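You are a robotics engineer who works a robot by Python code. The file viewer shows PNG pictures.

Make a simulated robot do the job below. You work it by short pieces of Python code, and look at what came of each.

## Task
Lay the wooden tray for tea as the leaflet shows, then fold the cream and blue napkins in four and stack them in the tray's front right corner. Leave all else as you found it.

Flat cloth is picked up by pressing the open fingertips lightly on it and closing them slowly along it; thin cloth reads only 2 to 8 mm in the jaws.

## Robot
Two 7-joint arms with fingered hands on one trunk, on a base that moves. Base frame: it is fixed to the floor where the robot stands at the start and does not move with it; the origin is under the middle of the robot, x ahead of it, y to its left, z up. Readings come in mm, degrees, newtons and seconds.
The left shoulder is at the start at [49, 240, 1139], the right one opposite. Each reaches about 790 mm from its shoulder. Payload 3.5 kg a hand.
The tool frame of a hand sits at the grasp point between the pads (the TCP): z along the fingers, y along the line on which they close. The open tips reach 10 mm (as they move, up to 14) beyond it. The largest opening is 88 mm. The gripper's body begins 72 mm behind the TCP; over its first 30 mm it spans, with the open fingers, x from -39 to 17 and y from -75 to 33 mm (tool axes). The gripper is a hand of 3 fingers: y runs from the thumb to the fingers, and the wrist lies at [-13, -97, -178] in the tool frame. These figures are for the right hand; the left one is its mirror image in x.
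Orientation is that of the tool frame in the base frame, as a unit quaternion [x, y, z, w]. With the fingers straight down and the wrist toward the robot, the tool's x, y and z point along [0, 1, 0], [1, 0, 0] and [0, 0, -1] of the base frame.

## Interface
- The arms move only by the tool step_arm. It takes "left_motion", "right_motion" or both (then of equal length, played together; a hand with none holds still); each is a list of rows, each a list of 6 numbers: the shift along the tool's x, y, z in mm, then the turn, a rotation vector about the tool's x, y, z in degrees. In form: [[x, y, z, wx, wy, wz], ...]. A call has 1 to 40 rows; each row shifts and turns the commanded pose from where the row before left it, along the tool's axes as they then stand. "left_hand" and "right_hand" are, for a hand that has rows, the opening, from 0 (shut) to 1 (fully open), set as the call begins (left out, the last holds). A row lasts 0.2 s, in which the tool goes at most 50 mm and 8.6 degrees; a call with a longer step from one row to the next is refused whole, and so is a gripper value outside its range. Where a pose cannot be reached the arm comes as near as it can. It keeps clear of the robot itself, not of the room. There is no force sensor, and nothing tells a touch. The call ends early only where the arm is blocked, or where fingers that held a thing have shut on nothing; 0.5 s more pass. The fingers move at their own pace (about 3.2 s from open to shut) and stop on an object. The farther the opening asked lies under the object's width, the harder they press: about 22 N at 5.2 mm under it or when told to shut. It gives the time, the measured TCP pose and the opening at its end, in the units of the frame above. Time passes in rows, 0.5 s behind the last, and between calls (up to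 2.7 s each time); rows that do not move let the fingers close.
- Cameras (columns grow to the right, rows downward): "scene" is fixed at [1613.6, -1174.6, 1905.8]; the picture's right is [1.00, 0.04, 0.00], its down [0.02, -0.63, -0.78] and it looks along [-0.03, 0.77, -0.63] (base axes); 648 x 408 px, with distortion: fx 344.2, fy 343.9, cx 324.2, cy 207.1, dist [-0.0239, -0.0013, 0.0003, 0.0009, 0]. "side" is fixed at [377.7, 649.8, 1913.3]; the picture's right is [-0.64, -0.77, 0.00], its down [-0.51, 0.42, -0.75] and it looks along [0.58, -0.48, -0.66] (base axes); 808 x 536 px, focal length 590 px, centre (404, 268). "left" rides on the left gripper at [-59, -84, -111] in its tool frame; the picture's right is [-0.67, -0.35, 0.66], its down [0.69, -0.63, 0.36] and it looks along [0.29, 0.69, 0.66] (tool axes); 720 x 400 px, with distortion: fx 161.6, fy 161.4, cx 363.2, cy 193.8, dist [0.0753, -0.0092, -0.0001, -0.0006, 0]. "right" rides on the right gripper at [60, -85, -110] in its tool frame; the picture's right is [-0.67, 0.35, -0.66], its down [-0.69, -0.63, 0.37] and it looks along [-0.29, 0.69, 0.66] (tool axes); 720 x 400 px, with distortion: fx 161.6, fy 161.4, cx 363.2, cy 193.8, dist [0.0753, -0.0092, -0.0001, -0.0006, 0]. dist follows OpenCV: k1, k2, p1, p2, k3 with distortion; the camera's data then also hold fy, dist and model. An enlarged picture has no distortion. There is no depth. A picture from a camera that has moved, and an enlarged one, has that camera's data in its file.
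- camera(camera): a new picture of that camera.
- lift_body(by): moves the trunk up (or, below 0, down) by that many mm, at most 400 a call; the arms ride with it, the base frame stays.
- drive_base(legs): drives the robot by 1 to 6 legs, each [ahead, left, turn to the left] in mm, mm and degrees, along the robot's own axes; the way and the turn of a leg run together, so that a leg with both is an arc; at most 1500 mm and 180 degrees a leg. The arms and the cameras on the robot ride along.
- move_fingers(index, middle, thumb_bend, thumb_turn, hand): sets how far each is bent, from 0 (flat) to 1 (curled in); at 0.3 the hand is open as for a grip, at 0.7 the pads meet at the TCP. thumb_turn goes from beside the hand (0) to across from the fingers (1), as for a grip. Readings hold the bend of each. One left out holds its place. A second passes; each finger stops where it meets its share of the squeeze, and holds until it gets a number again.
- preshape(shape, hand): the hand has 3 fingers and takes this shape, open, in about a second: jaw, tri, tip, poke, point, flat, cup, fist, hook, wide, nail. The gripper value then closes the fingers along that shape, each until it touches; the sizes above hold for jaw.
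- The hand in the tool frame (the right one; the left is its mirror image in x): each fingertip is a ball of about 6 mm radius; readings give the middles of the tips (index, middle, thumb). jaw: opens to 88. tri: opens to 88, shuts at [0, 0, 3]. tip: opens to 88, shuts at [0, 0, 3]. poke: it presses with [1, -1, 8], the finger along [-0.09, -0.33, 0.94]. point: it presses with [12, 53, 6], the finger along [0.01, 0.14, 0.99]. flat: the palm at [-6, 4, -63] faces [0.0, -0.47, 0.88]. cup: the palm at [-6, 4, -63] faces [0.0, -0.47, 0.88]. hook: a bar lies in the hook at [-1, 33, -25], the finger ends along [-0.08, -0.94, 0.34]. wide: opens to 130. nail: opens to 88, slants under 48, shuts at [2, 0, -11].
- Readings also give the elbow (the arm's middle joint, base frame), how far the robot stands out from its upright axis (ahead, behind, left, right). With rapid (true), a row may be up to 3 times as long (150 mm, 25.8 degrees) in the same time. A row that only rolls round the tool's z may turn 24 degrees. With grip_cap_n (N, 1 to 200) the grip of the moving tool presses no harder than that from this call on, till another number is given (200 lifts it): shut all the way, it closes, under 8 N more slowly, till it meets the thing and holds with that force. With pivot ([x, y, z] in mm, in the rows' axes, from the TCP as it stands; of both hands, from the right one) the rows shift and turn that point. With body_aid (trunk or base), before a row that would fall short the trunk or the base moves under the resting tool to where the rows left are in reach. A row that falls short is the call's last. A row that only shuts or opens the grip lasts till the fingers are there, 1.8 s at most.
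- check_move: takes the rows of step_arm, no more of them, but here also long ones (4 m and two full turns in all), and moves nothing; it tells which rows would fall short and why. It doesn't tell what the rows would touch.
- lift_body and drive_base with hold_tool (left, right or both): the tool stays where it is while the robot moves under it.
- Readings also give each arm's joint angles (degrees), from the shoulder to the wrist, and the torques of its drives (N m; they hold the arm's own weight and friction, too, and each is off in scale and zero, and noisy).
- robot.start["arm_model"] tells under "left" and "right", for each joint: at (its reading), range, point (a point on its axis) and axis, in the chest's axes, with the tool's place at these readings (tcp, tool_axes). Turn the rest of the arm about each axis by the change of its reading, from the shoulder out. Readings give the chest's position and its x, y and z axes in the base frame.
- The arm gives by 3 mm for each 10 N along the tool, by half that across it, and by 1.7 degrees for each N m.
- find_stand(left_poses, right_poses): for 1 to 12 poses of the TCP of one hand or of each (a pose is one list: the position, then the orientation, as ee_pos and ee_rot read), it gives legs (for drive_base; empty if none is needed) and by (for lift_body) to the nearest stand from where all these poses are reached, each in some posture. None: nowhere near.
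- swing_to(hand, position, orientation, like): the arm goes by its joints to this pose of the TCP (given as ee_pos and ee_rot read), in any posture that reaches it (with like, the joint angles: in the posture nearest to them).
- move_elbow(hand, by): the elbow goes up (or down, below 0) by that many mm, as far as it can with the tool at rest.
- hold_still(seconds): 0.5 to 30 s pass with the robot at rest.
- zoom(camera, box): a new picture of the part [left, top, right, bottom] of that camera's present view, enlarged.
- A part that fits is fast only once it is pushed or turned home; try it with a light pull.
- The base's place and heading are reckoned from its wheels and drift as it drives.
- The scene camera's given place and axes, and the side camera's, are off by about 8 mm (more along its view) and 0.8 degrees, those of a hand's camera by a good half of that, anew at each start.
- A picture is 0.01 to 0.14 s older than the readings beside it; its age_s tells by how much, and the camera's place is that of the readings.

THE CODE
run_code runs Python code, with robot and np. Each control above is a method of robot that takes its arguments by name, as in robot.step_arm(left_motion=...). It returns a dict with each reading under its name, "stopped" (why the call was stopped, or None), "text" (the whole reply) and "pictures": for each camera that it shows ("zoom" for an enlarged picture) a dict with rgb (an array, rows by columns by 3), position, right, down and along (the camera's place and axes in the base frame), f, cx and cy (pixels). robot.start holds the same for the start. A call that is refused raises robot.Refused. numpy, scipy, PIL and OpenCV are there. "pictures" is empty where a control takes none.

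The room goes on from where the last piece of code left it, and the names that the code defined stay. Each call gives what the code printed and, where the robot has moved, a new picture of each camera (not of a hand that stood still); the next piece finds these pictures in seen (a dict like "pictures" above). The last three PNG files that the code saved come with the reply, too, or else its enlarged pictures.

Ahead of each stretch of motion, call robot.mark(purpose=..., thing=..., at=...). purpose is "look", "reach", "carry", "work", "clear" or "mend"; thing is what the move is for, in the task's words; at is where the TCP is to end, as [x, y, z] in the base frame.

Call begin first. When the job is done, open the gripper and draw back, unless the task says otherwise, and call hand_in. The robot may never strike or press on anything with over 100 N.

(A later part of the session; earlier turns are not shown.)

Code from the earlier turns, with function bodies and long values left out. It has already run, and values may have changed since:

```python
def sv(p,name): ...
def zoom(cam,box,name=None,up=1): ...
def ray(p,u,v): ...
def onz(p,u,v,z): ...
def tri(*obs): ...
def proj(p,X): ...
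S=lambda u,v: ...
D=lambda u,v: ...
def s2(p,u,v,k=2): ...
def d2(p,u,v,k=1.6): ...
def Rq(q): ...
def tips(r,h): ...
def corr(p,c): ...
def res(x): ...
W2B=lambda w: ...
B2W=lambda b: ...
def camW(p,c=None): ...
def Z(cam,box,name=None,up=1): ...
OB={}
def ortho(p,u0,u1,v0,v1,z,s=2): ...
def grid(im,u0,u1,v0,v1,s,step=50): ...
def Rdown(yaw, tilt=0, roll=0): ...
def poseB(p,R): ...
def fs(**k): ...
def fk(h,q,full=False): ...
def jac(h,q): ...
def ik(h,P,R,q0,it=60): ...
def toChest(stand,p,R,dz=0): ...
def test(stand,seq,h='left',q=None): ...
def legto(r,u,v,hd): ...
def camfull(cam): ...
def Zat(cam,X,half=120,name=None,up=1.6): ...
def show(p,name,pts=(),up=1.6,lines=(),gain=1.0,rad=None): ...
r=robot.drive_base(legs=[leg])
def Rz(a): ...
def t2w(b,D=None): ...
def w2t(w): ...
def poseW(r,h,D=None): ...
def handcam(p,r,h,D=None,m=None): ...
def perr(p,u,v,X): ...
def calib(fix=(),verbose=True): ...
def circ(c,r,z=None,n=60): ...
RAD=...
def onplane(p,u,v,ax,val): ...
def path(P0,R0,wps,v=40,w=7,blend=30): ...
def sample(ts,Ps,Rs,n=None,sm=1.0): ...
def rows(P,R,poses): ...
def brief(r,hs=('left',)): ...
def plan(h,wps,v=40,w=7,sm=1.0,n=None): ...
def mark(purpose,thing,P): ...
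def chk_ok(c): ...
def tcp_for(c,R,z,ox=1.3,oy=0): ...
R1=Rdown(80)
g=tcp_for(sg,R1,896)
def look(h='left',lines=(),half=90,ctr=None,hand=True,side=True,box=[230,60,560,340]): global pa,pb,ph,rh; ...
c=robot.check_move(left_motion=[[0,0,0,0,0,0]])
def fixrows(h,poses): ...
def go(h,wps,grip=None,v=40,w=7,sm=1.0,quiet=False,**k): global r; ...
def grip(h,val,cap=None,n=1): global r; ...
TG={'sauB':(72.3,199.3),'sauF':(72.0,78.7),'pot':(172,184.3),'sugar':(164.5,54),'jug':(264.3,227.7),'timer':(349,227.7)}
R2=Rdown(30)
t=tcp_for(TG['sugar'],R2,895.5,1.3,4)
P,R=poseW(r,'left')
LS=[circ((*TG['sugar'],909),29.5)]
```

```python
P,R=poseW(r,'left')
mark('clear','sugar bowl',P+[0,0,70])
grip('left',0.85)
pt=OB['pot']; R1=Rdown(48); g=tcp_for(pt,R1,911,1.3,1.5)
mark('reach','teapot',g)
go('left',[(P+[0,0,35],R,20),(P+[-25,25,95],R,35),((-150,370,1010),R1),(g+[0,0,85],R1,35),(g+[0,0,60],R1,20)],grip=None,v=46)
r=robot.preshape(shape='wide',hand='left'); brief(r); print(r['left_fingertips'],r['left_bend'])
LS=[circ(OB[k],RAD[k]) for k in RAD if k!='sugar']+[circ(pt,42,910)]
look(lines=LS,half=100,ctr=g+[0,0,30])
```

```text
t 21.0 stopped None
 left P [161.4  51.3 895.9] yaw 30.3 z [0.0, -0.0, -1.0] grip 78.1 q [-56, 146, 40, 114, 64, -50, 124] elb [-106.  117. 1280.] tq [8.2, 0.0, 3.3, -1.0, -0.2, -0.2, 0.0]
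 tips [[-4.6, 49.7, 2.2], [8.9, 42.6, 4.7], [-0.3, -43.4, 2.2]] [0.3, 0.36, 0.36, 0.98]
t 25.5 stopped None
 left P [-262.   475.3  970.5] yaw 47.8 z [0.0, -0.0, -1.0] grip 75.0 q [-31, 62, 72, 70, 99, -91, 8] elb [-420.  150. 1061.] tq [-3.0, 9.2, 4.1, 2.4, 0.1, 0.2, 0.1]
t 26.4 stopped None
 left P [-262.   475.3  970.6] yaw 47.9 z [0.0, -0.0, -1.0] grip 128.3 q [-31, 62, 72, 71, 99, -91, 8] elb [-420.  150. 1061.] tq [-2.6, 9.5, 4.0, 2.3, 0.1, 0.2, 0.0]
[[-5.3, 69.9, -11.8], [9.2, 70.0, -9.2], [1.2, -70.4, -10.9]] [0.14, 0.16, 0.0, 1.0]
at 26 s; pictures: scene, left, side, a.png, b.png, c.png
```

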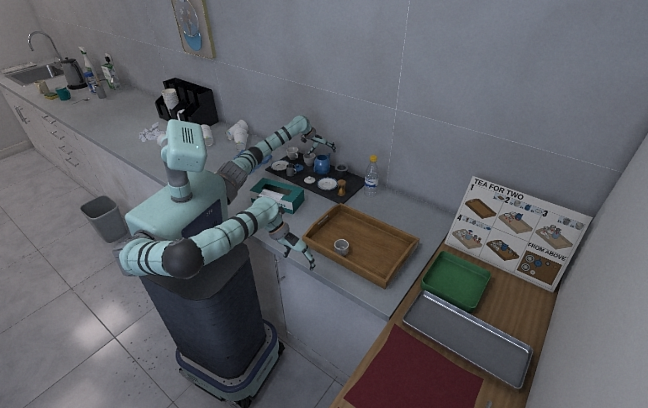

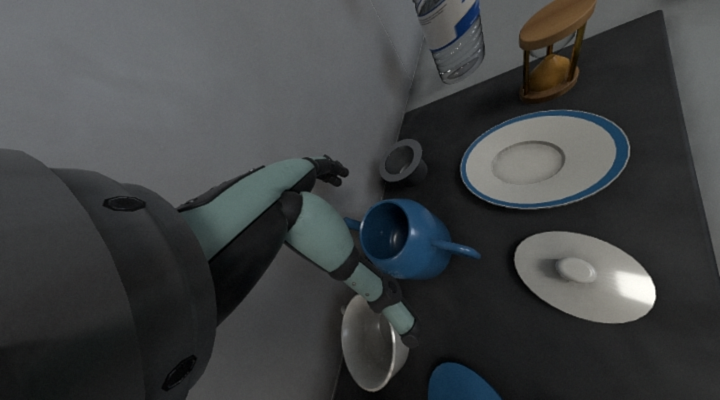

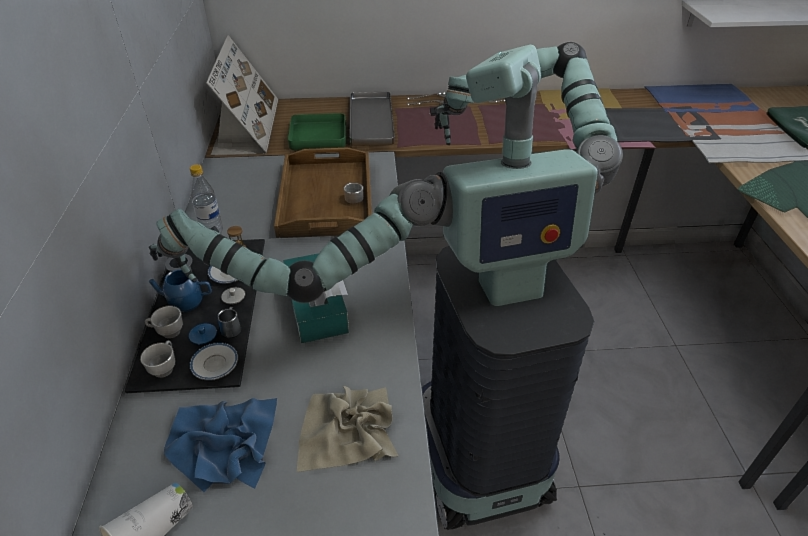

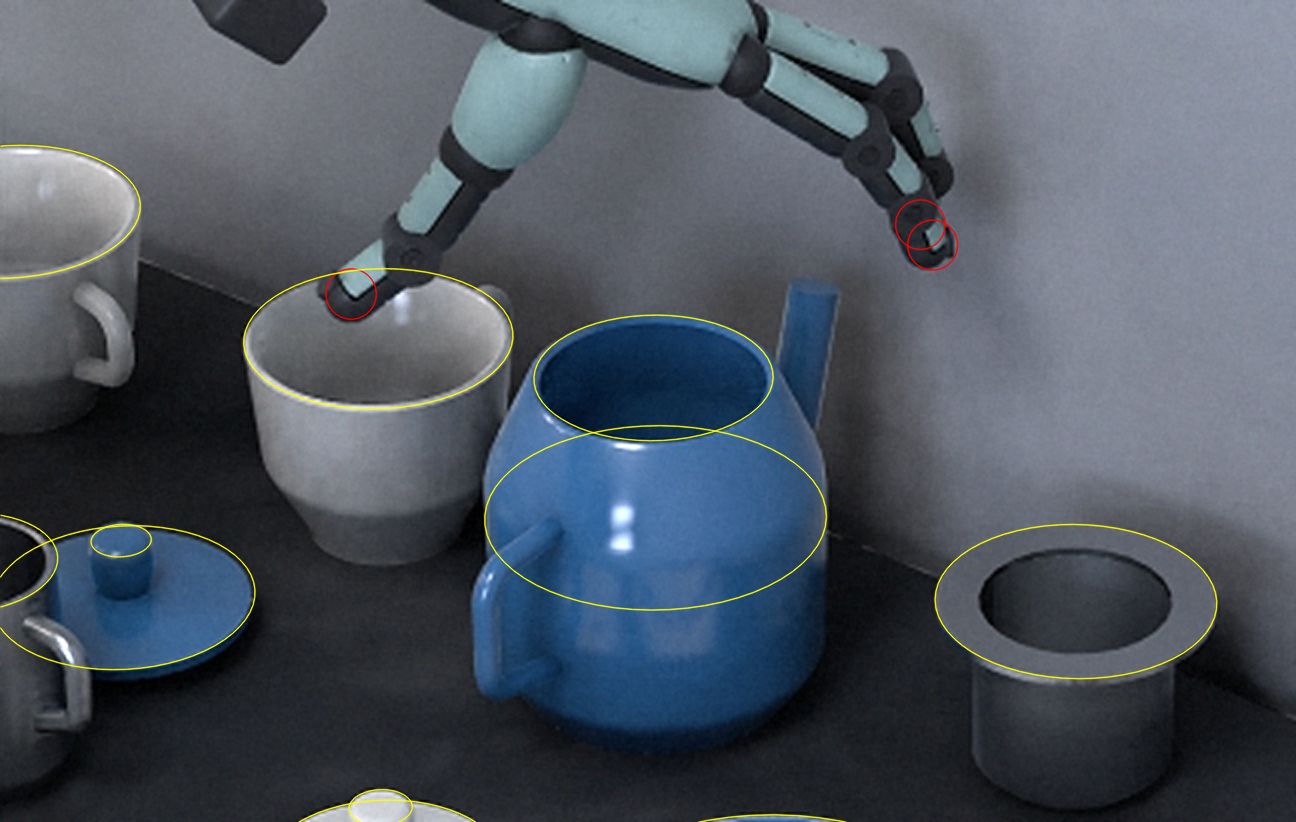

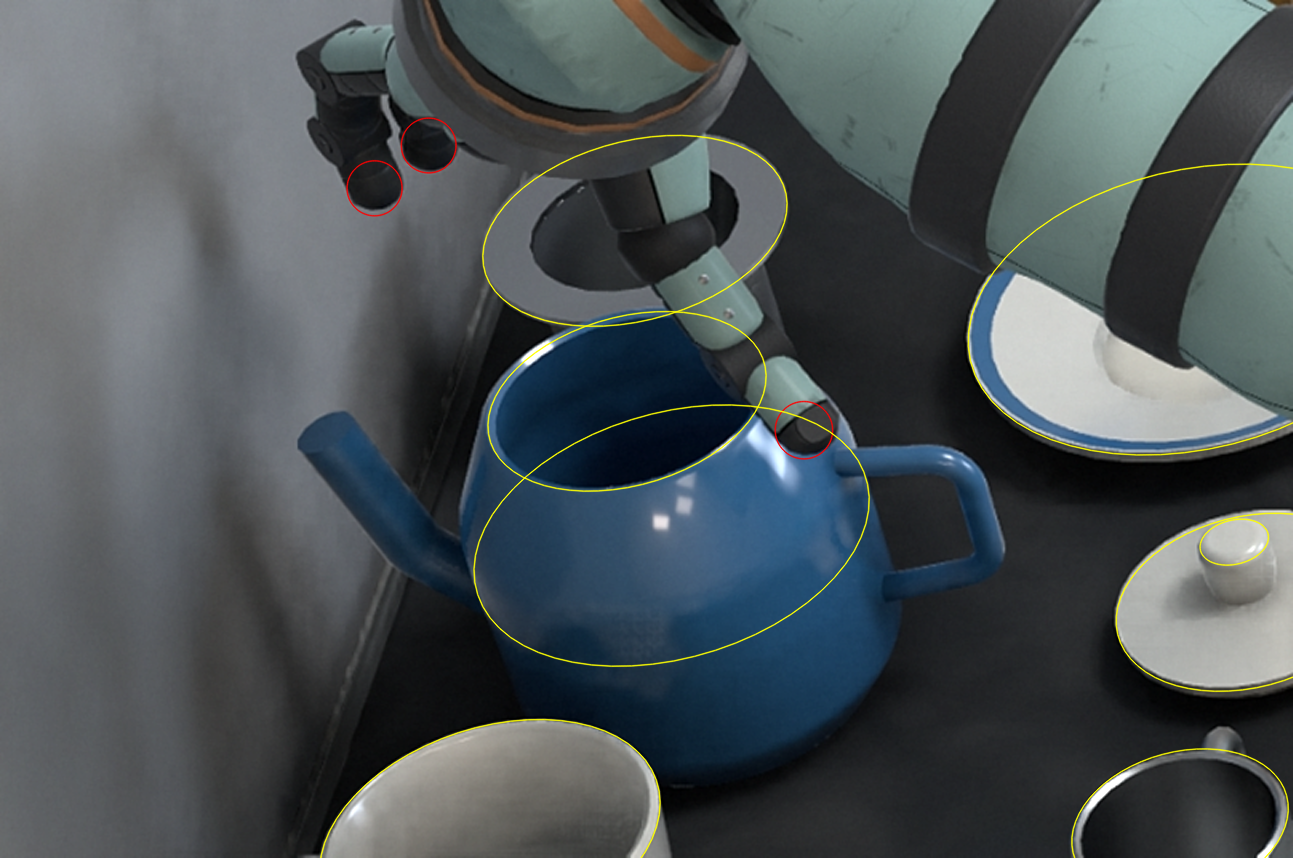

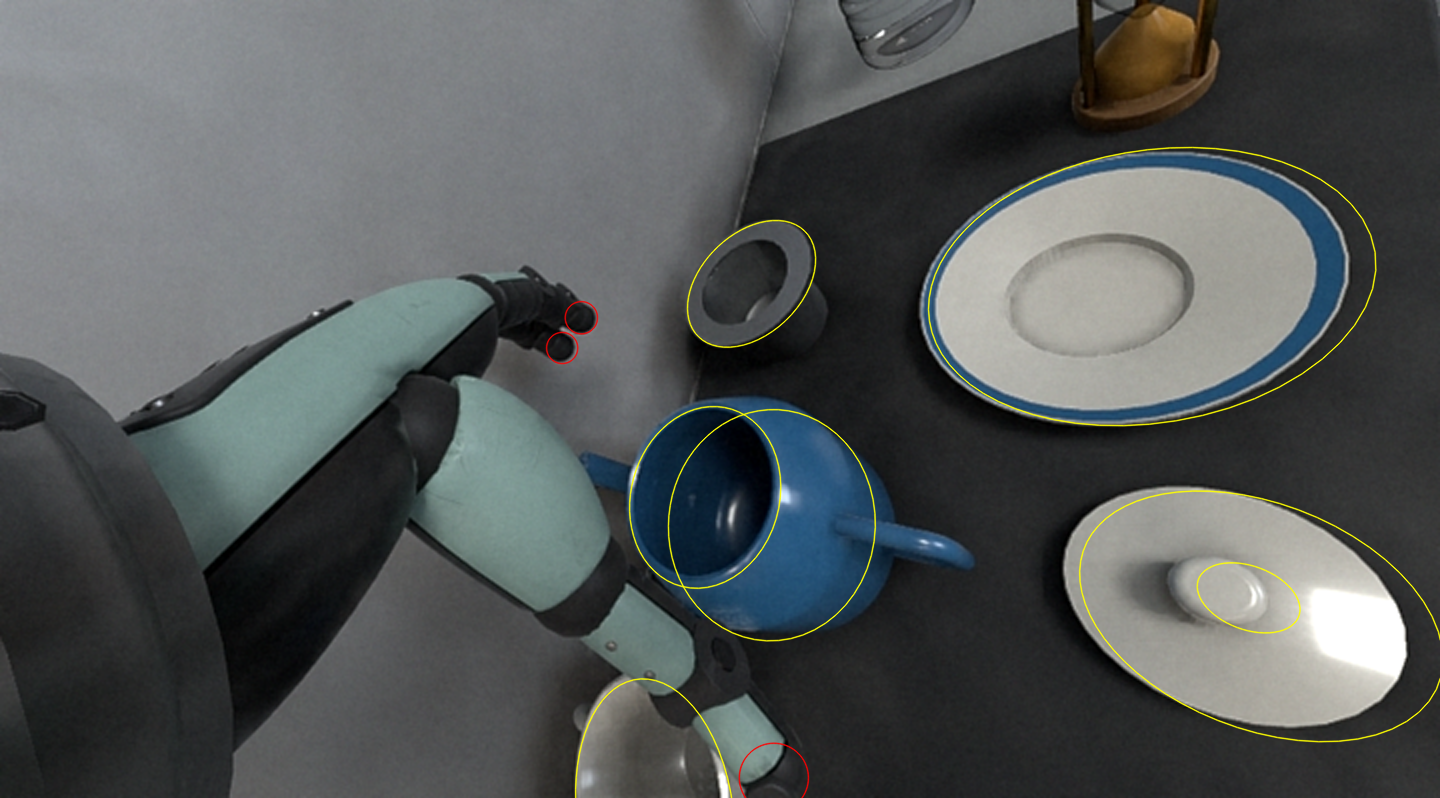

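```python
g=tcp_for(pt,R1,910,1.6,1.5)
go('left',[(g+[0,0,20],R1,18),(g,R1,12)],grip=0.84)
print(r['left_fingertips'])
grip('left',0,cap=18)
look(lines=LS,half=100,ctr=g+[0,0,20],hand=False)
```

```text
t 28.1 stopped None
 left P [-261.3  476.1  910.2] yaw 47.9 z [0.0, 0.01, -1.0] grip 108.2 q [-26, 56, 67, 70, 93, -84, 3] elb [-415.  139. 1028.] tq [-3.0, 10.0, 4.0, 2.7, 0.1, 0.1, 0.0]
[[-5.0, 60.3, -4.5], [9.2, 61.0, -2.3], [0.0, -61.1, -4.0]]
t 30.2 stopped None
 left P [-261.6  475.6  910.7] yaw 47.9 z [0.0, 0.01, -1.0] grip 76.9 q [-26, 56, 67, 70, 93, -84, 3] elb [-416.  139. 1028.] tq [-3.4, 9.5, 3.3, 2.2, 0.0, -0.1, 0.0]
 tips [[-5.1, 43.7, 3.3], [10.5, 42.8, 2.8], [0.1, -47.8, 2.0]] [0.35, 0.36, 0.34, 0.97]
at 30 s; pictures: scene, left, side, a.png, b.png
```

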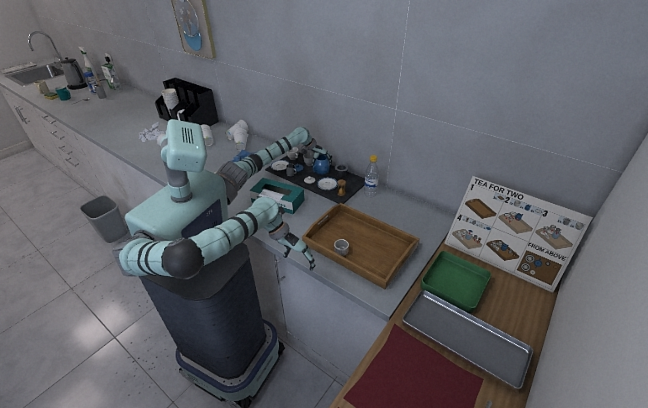

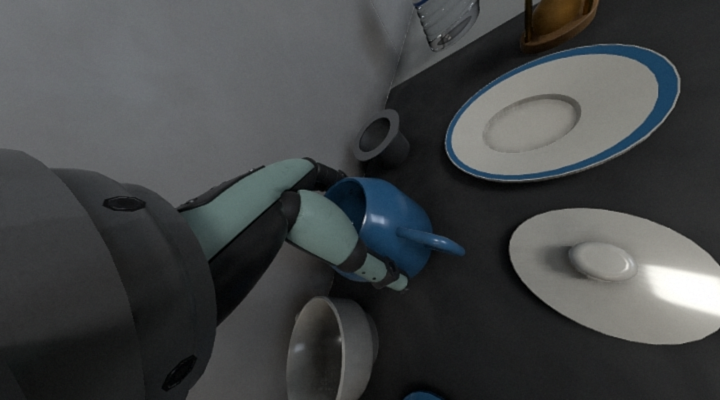

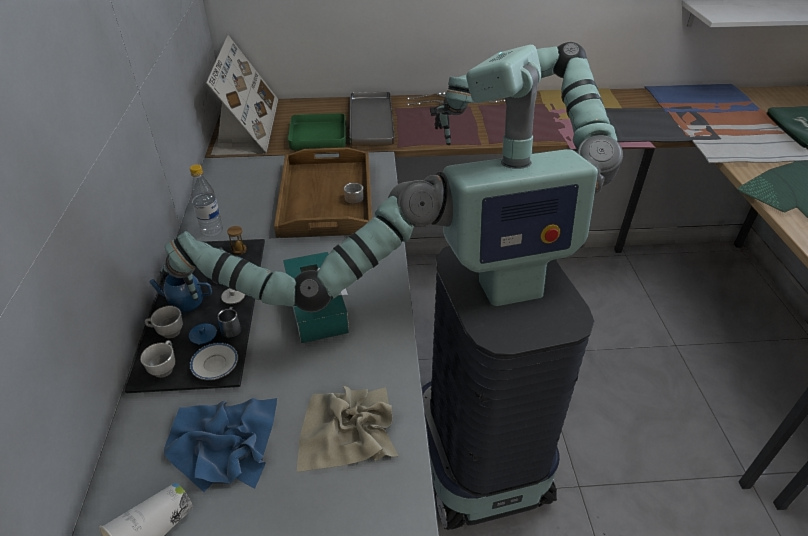

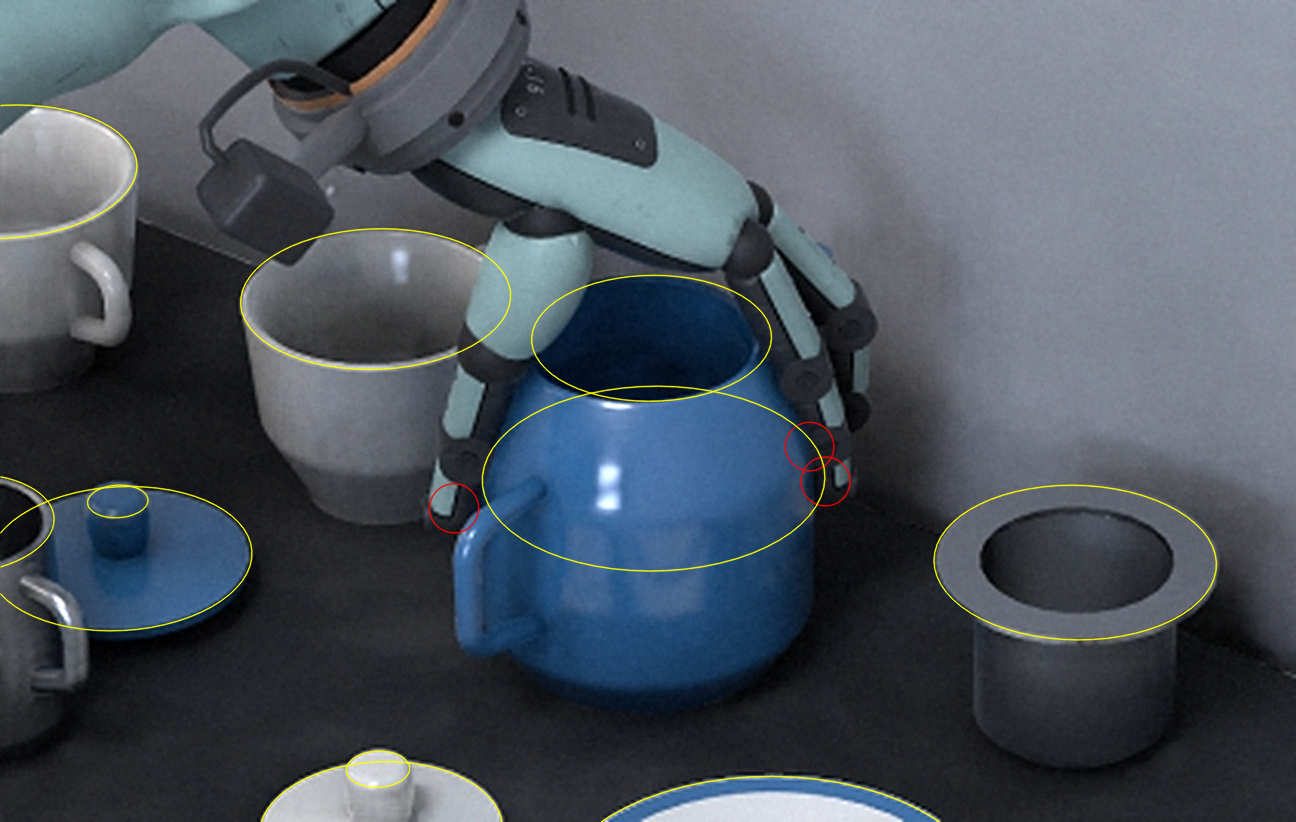

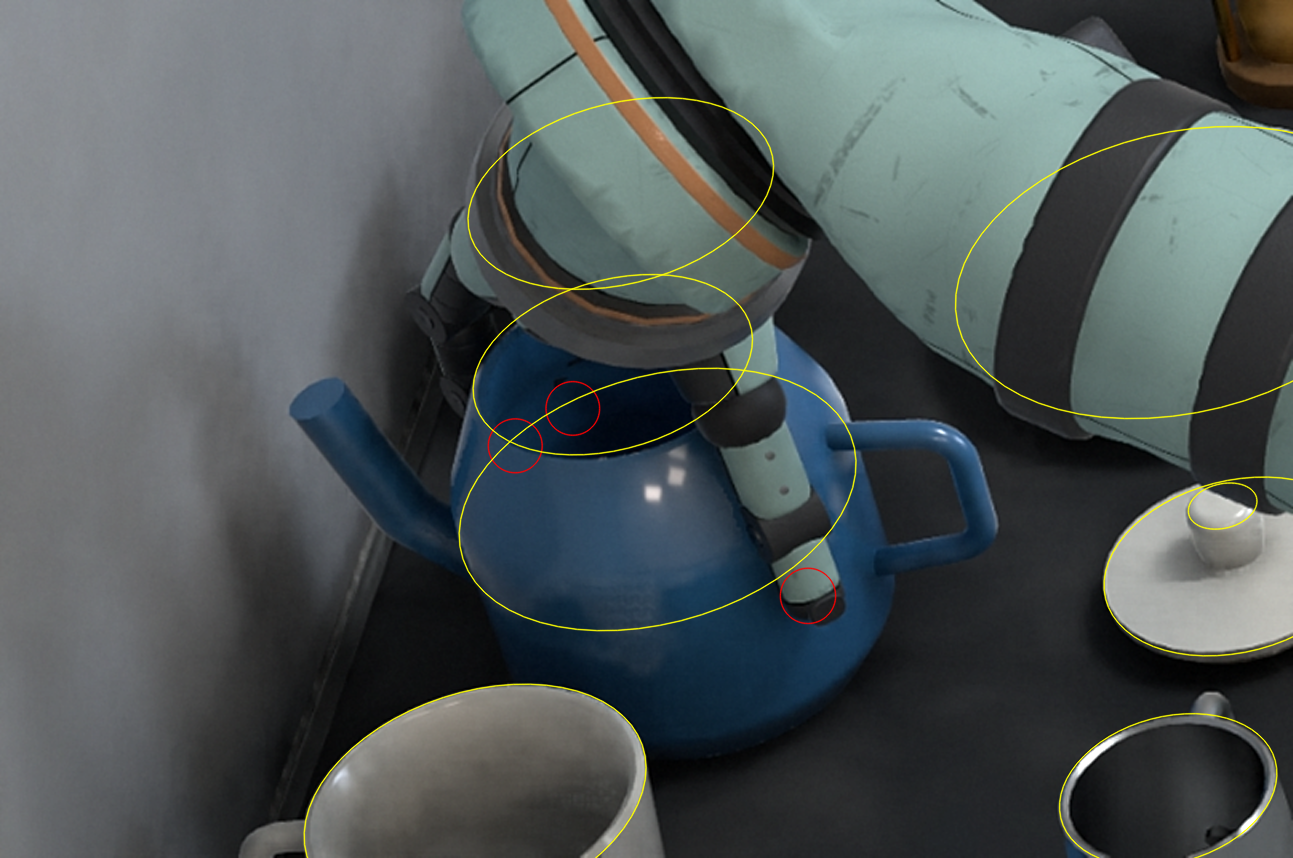

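```python
P,R=poseW(r,'left')
t=tcp_for(TG['pot'],Rdown(47),910.2,1.6,-1.5)
mark('carry','teapot',t)
go('left',[(P+[0,0,25],R,10)])
look(lines=[circ(pt+[0,0,25],29)],half=100,hand=False,side=False)
```

```text
t 31.6 stopped None
 left P [-262.3  476.3  935.6] yaw 47.9 z [0.0, 0.01, -1.0] grip 78.4 q [-29, 58, 69, 71, 95, -86, 5] elb [-420.  143. 1042.] tq [-2.3, 10.8, 4.9, 3.0, 0.2, 0.4, 0.0]
at 32 s; pictures: scene, left, side, a.png
```

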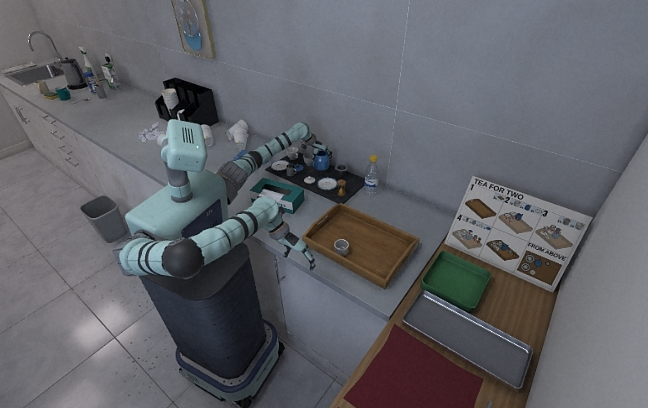

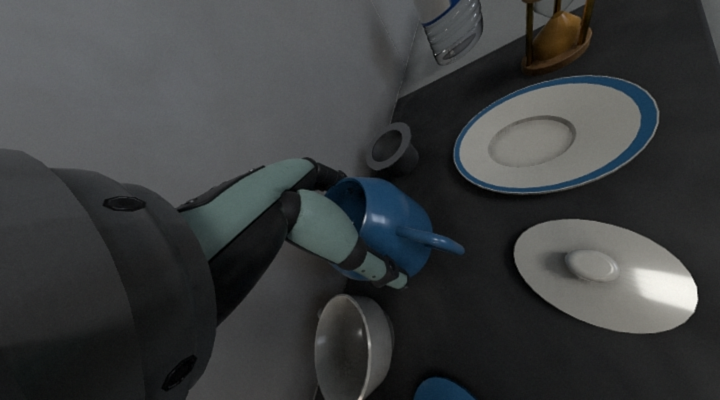

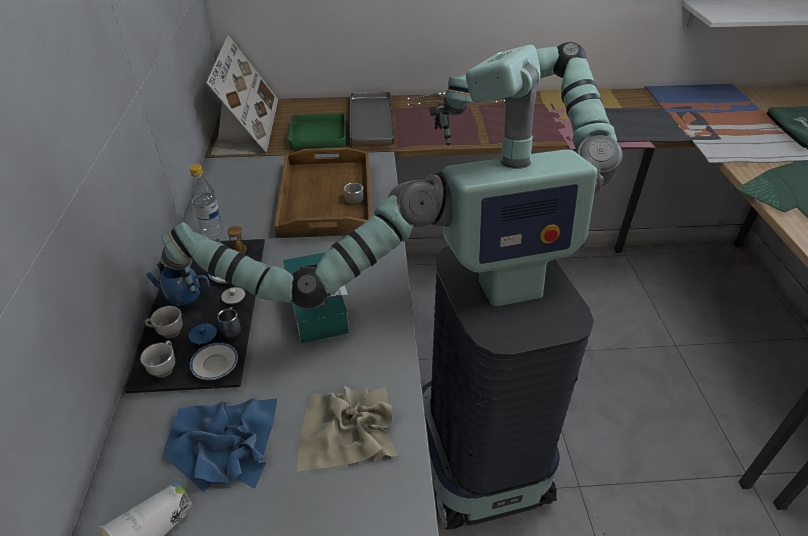

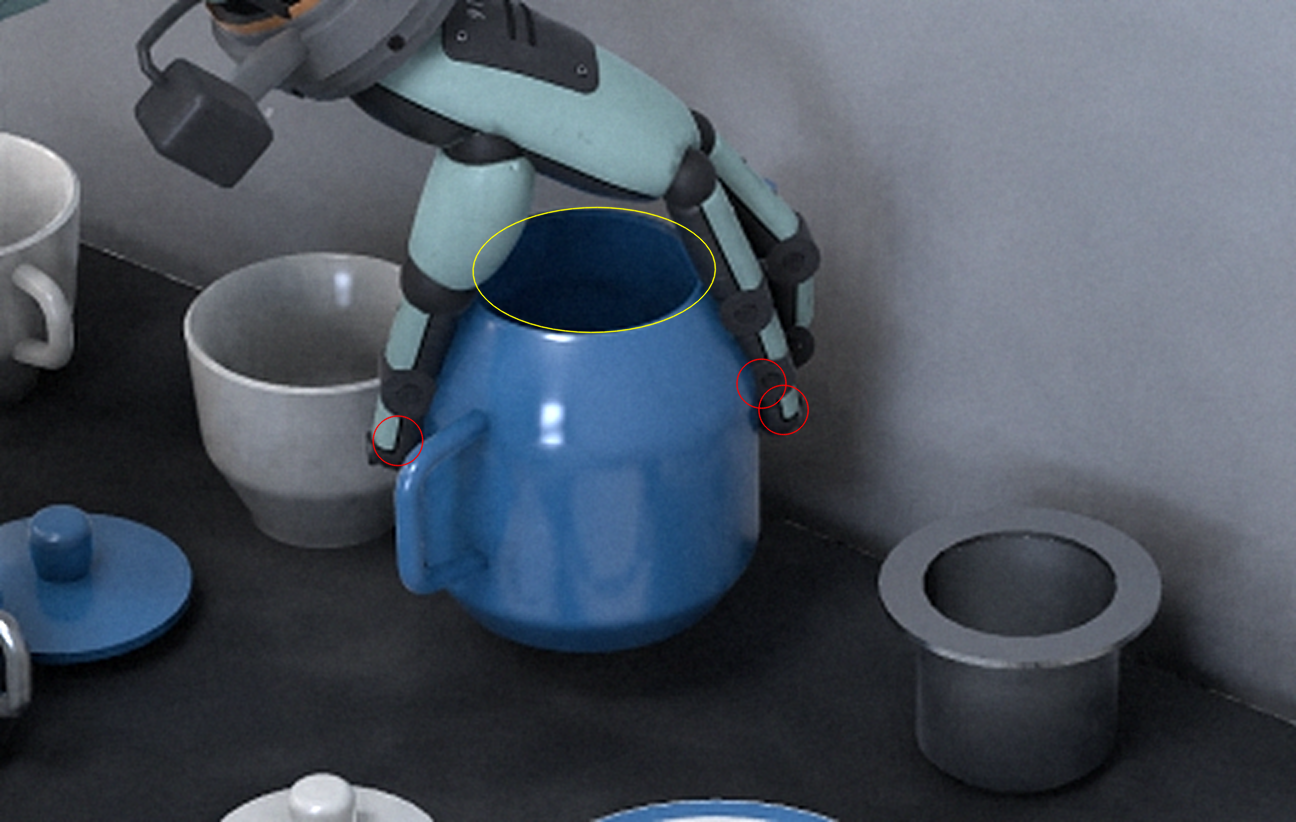

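```python
P,R=poseW(r,'left'); R2=Rdown(47)
t=tcp_for(TG['pot'],R2,910.2,1.6,-0.5)
go('left',[(P+[5,-15,60],R,25),((-100,350,1012),R2),((100,215,1000),R2),(t+[0,0,50],R2,30),(t+[0,0,15],R2,18),(t,R2,7)],v=38)
LS=[circ((*TG['pot'],949.3),29),circ((*TG['pot'],875),42)]
look(lines=LS,hand=False,half=100)
```

```text
t 36.3 stopped None
 left P [173.6 183.9 910.9] yaw 47.2 z [-0.0, -0.0, -1.0] grip 79.0 q [-53, 144, 29, 97, 80, -42, 111] elb [-120.  124. 1283.] tq [8.4, 0.9, 2.9, -1.8, -0.2, -0.2, 0.0]
at 36 s; pictures: scene, left, side, a.png, b.png
```

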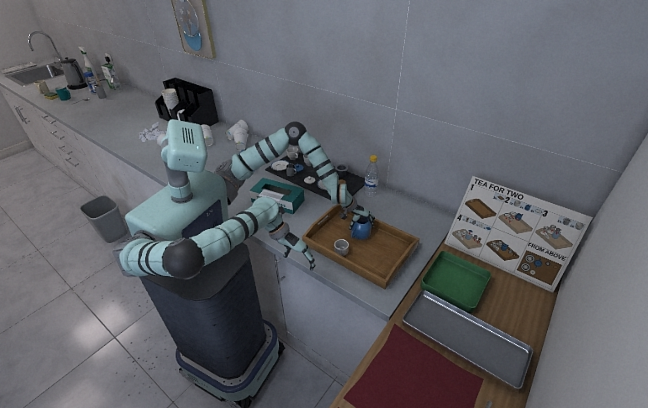

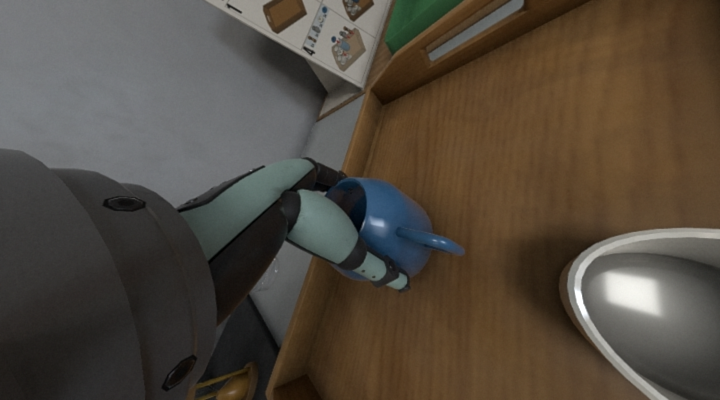

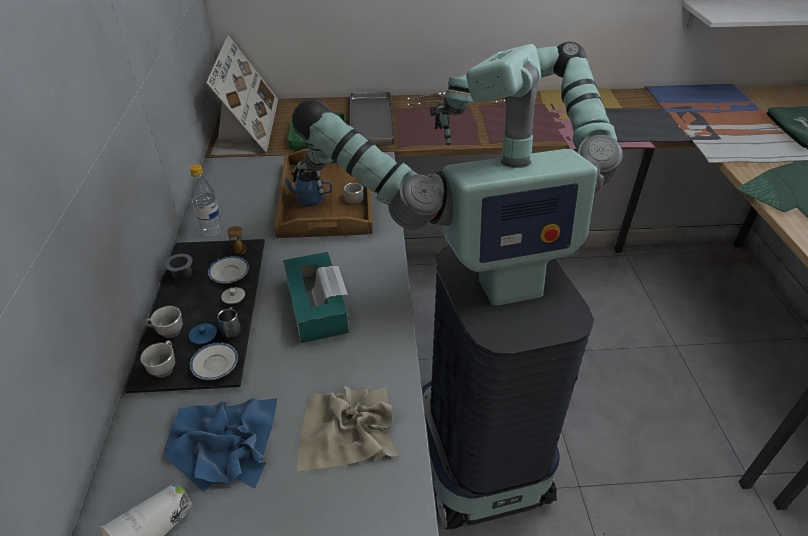

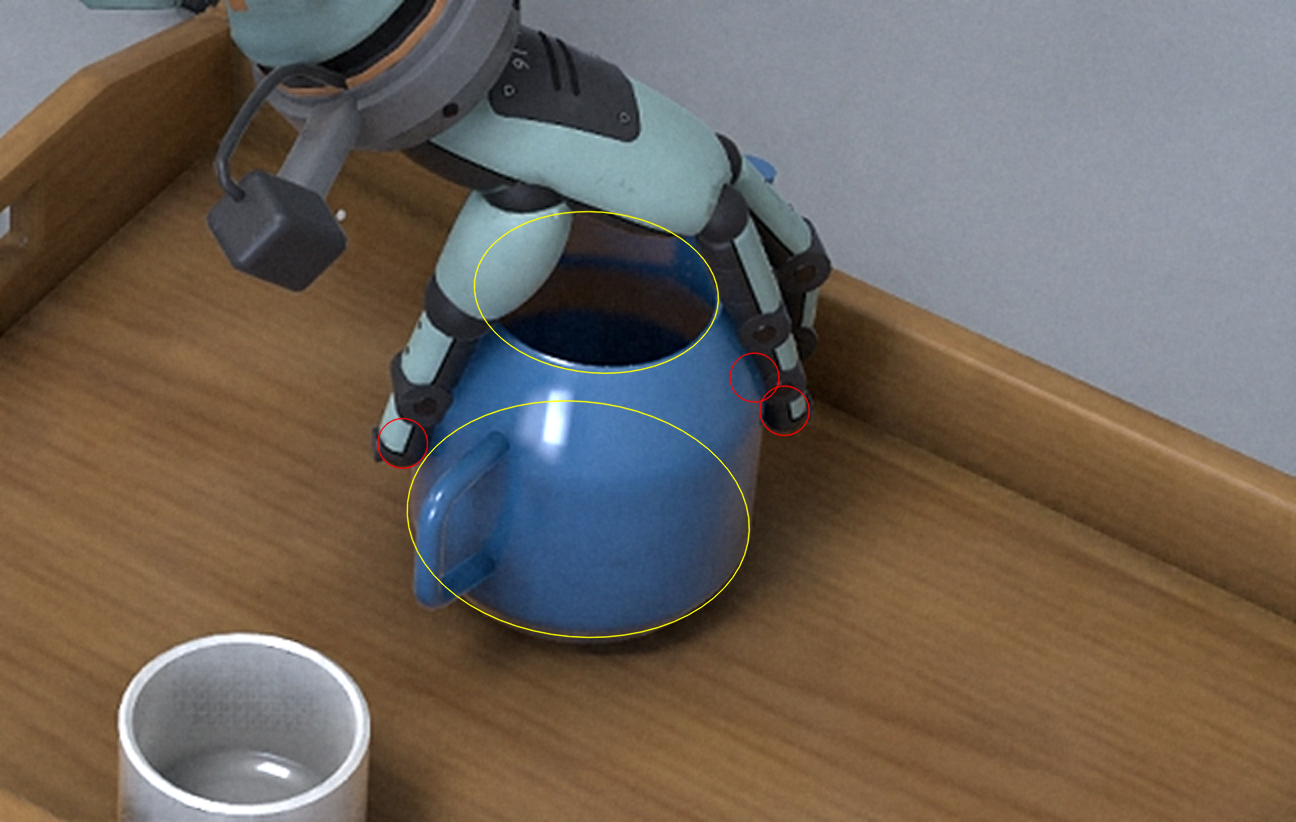

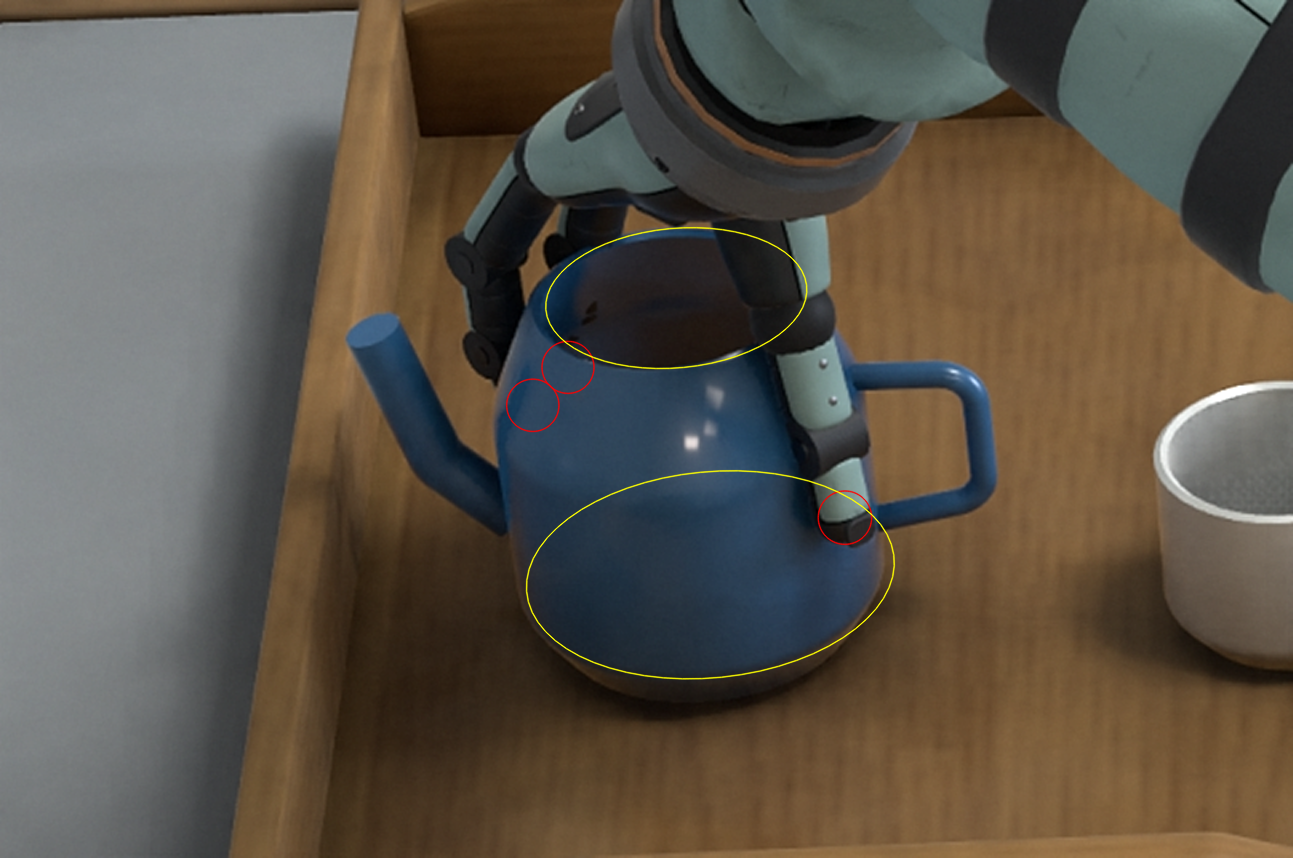

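```python
P,R=poseW(r,'left')
mark('clear','teapot',P+[0,0,70])
grip('left',0.85)
sr=OB['sauR']; R1=Rdown(60); g=tcp_for(sr,R1,874.5,1.3,0.5)
mark('reach','saucer',g)
go('left',[(P+[0,0,50],R,22),(P+[-20,15,85],R,35),((-100,330,985),R1),(g+[0,0,65],R1,35),(g+[0,0,22],R1,20),(g,R1,10)],grip=0.95,v=46)
print(r['left_fingertips'])
LS=[circ(sr,52)]
look(lines=LS,half=70)
```

```text
t 37.8 stopped None
 left P [173.7 183.6 909.9] yaw 47.2 z [-0.0, -0.0, -1.0] grip 111.3 q [-53, 144, 29, 97, 80, -41, 111] elb [-119.  125. 1283.] tq [8.5, 1.1, 2.8, -1.7, -0.1, -0.1, 0.0]
 tips [[-5.5, 60.5, -5.4], [9.1, 60.9, -2.6], [0.2, -61.0, -4.9]] [0.22, 0.22, 0.0, 1.0]
t 41.9 stopped None
 left P [-156.4  384.7  874.3] yaw 59.8 z [-0.0, 0.0, -1.0] grip 124.3 q [-31, 52, 49, 102, 72, -78, 49] elb [-434.  120. 1016.] tq [-1.4, 7.7, 4.9, 2.2, -0.1, 0.1, 0.0]
[[-5.7, 66.9, -10.9], [8.5, 68.4, -8.3], [-0.7, -67.8, -10.0]]
at 42 s; pictures: scene, left, side, a.png, b.png, c.png
```

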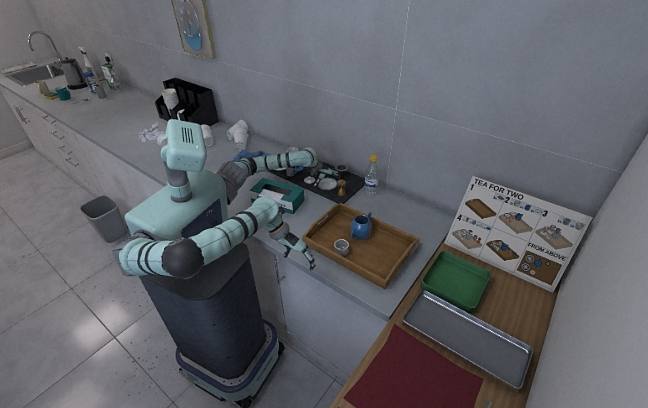

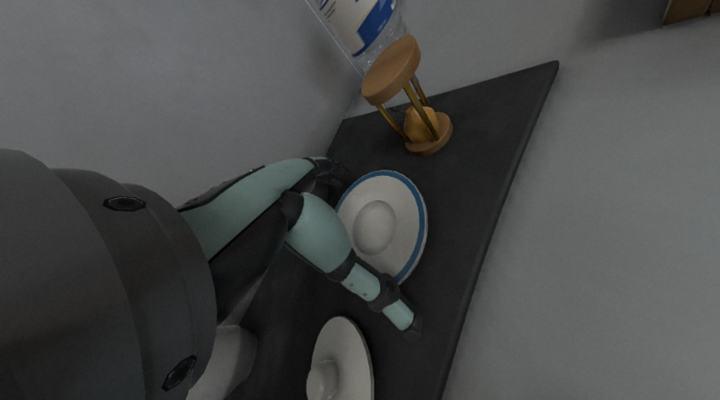

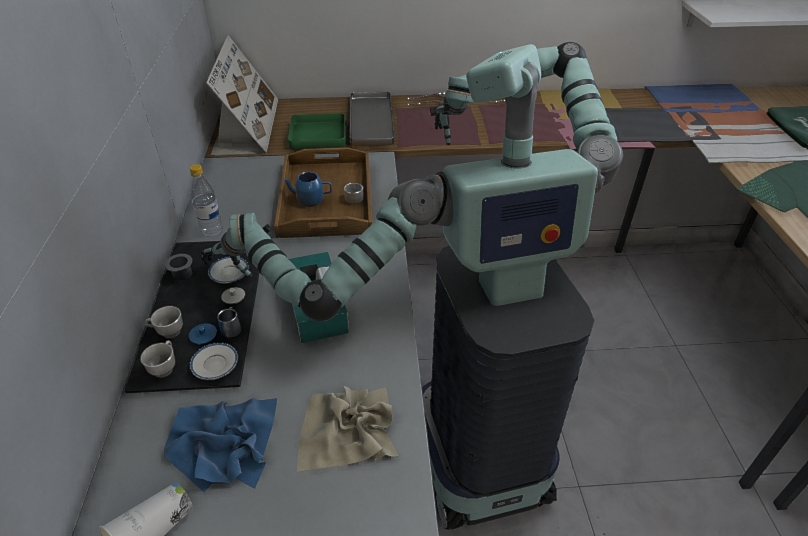

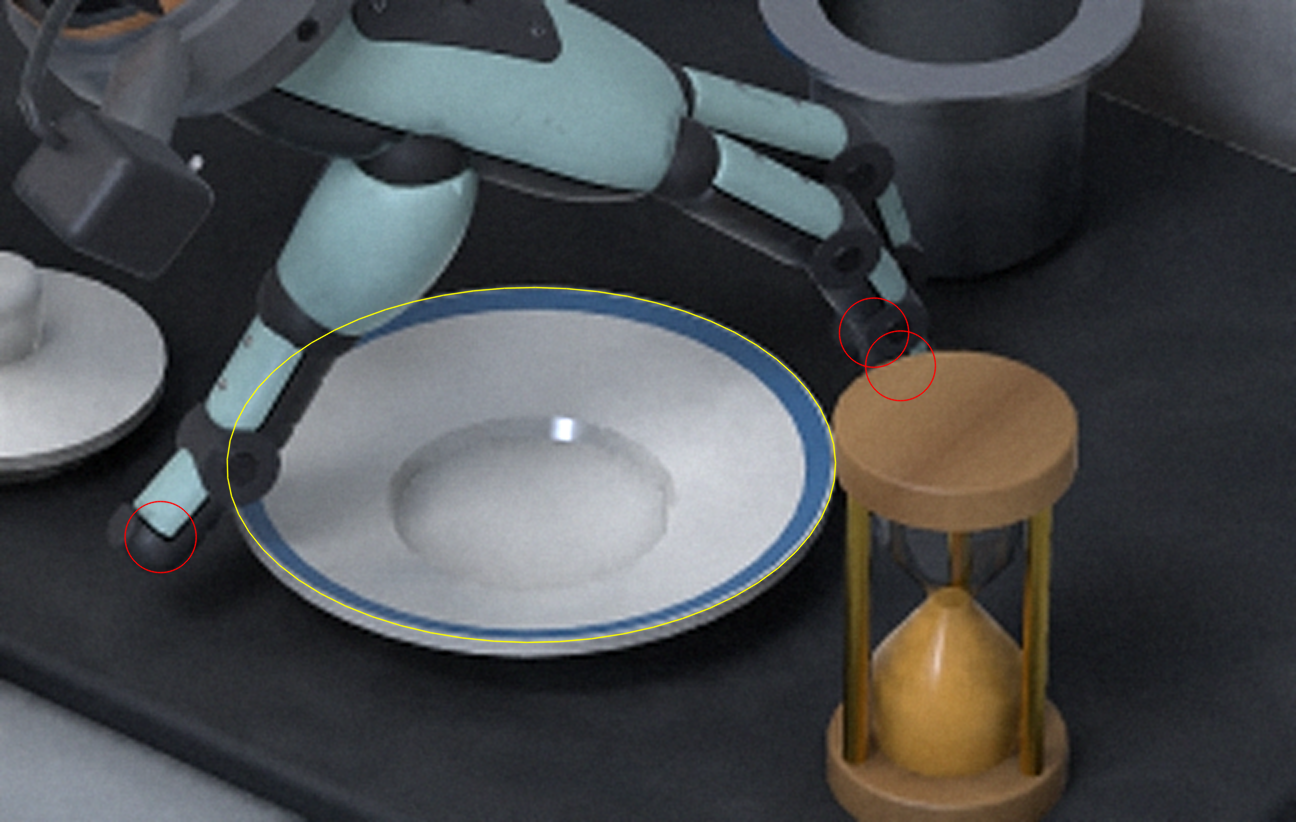

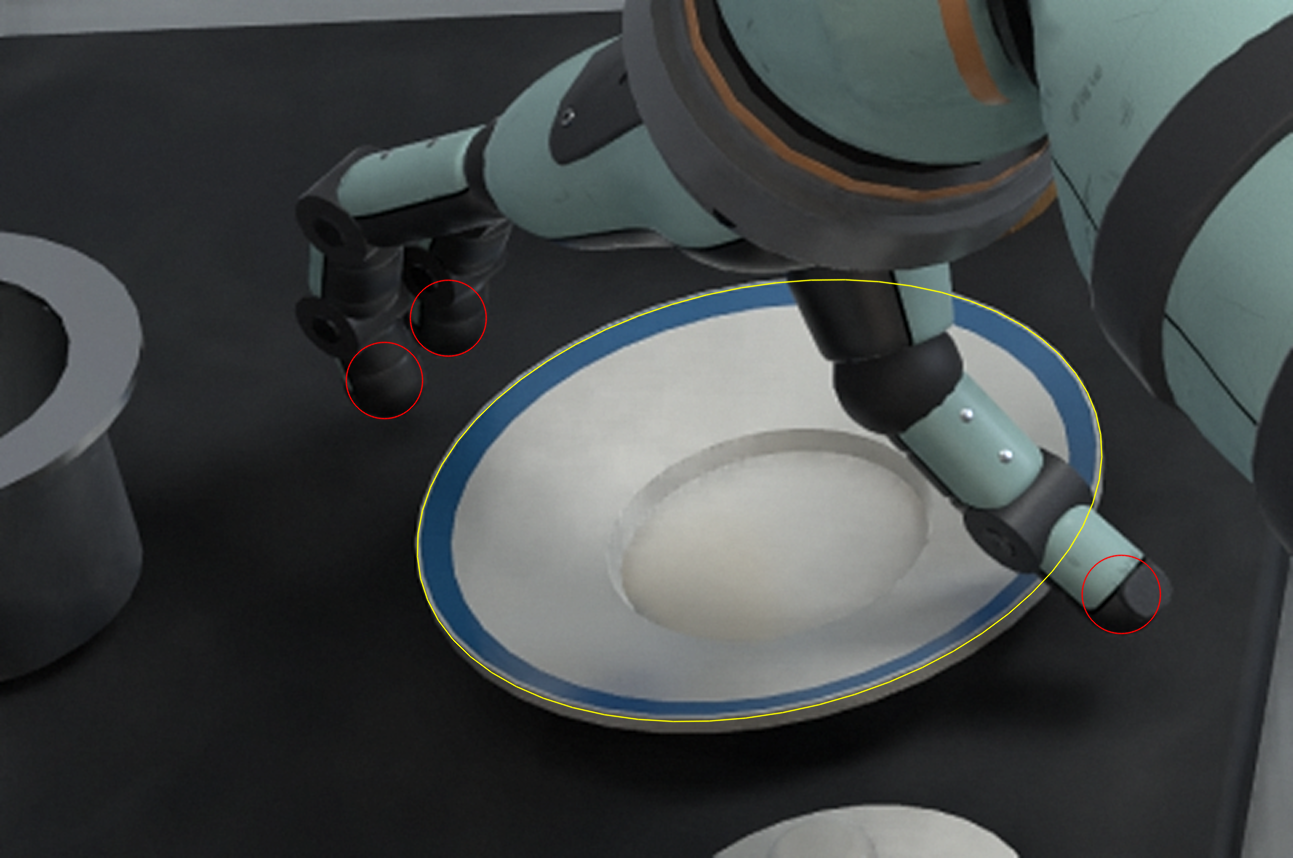

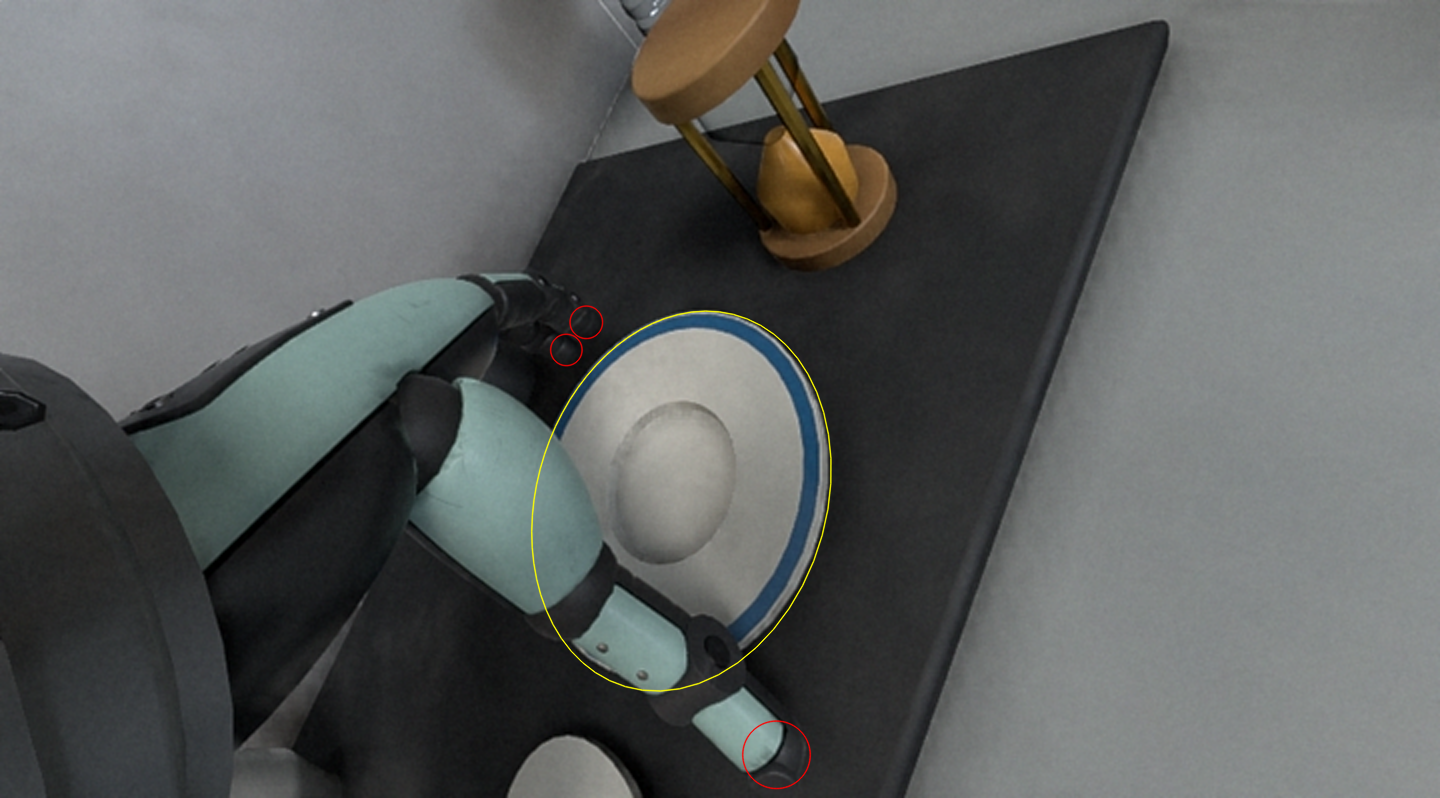

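```python
grip('left',0,cap=10)
P,R=poseW(r,'left')
mark('carry','saucer',tcp_for(TG['sauB'],Rdown(46),874.3))
go('left',[(P+[0,0,18],R,8)]); print(r['left_fingertips'])
look(lines=[circ(sr+[0,0,18],52)],half=70)
```

```text
t 43.8 stopped None
 left P [-157.2  384.4  875.3] yaw 59.8 z [0.0, 0.0, -1.0] grip 96.4 q [-31, 52, 49, 102, 72, -78, 49] elb [-434.  120. 1017.] tq [-2.4, 7.6, 4.1, 1.6, 0.0, 0.0, -0.0]
 tips [[-5.3, 53.2, -0.7], [8.5, 52.1, 2.6], [0.1, -57.3, -2.1]] [0.28, 0.29, 0.1, 0.97]
t 45.0 stopped None
 left P [-157.3  384.2  893.6] yaw 59.8 z [-0.0, 0.0, -1.0] grip 96.4 q [-32, 53, 51, 103, 75, -81, 50] elb [-436.  123. 1024.] tq [-1.4, 8.3, 5.2, 2.0, -0.1, 0.2, 0.0]
[[-5.0, 54.8, 0.0], [9.1, 53.6, 1.0], [0.1, -57.3, -2.1]]
at 45 s; pictures: scene, left, side, a.png, b.png, c.png
```

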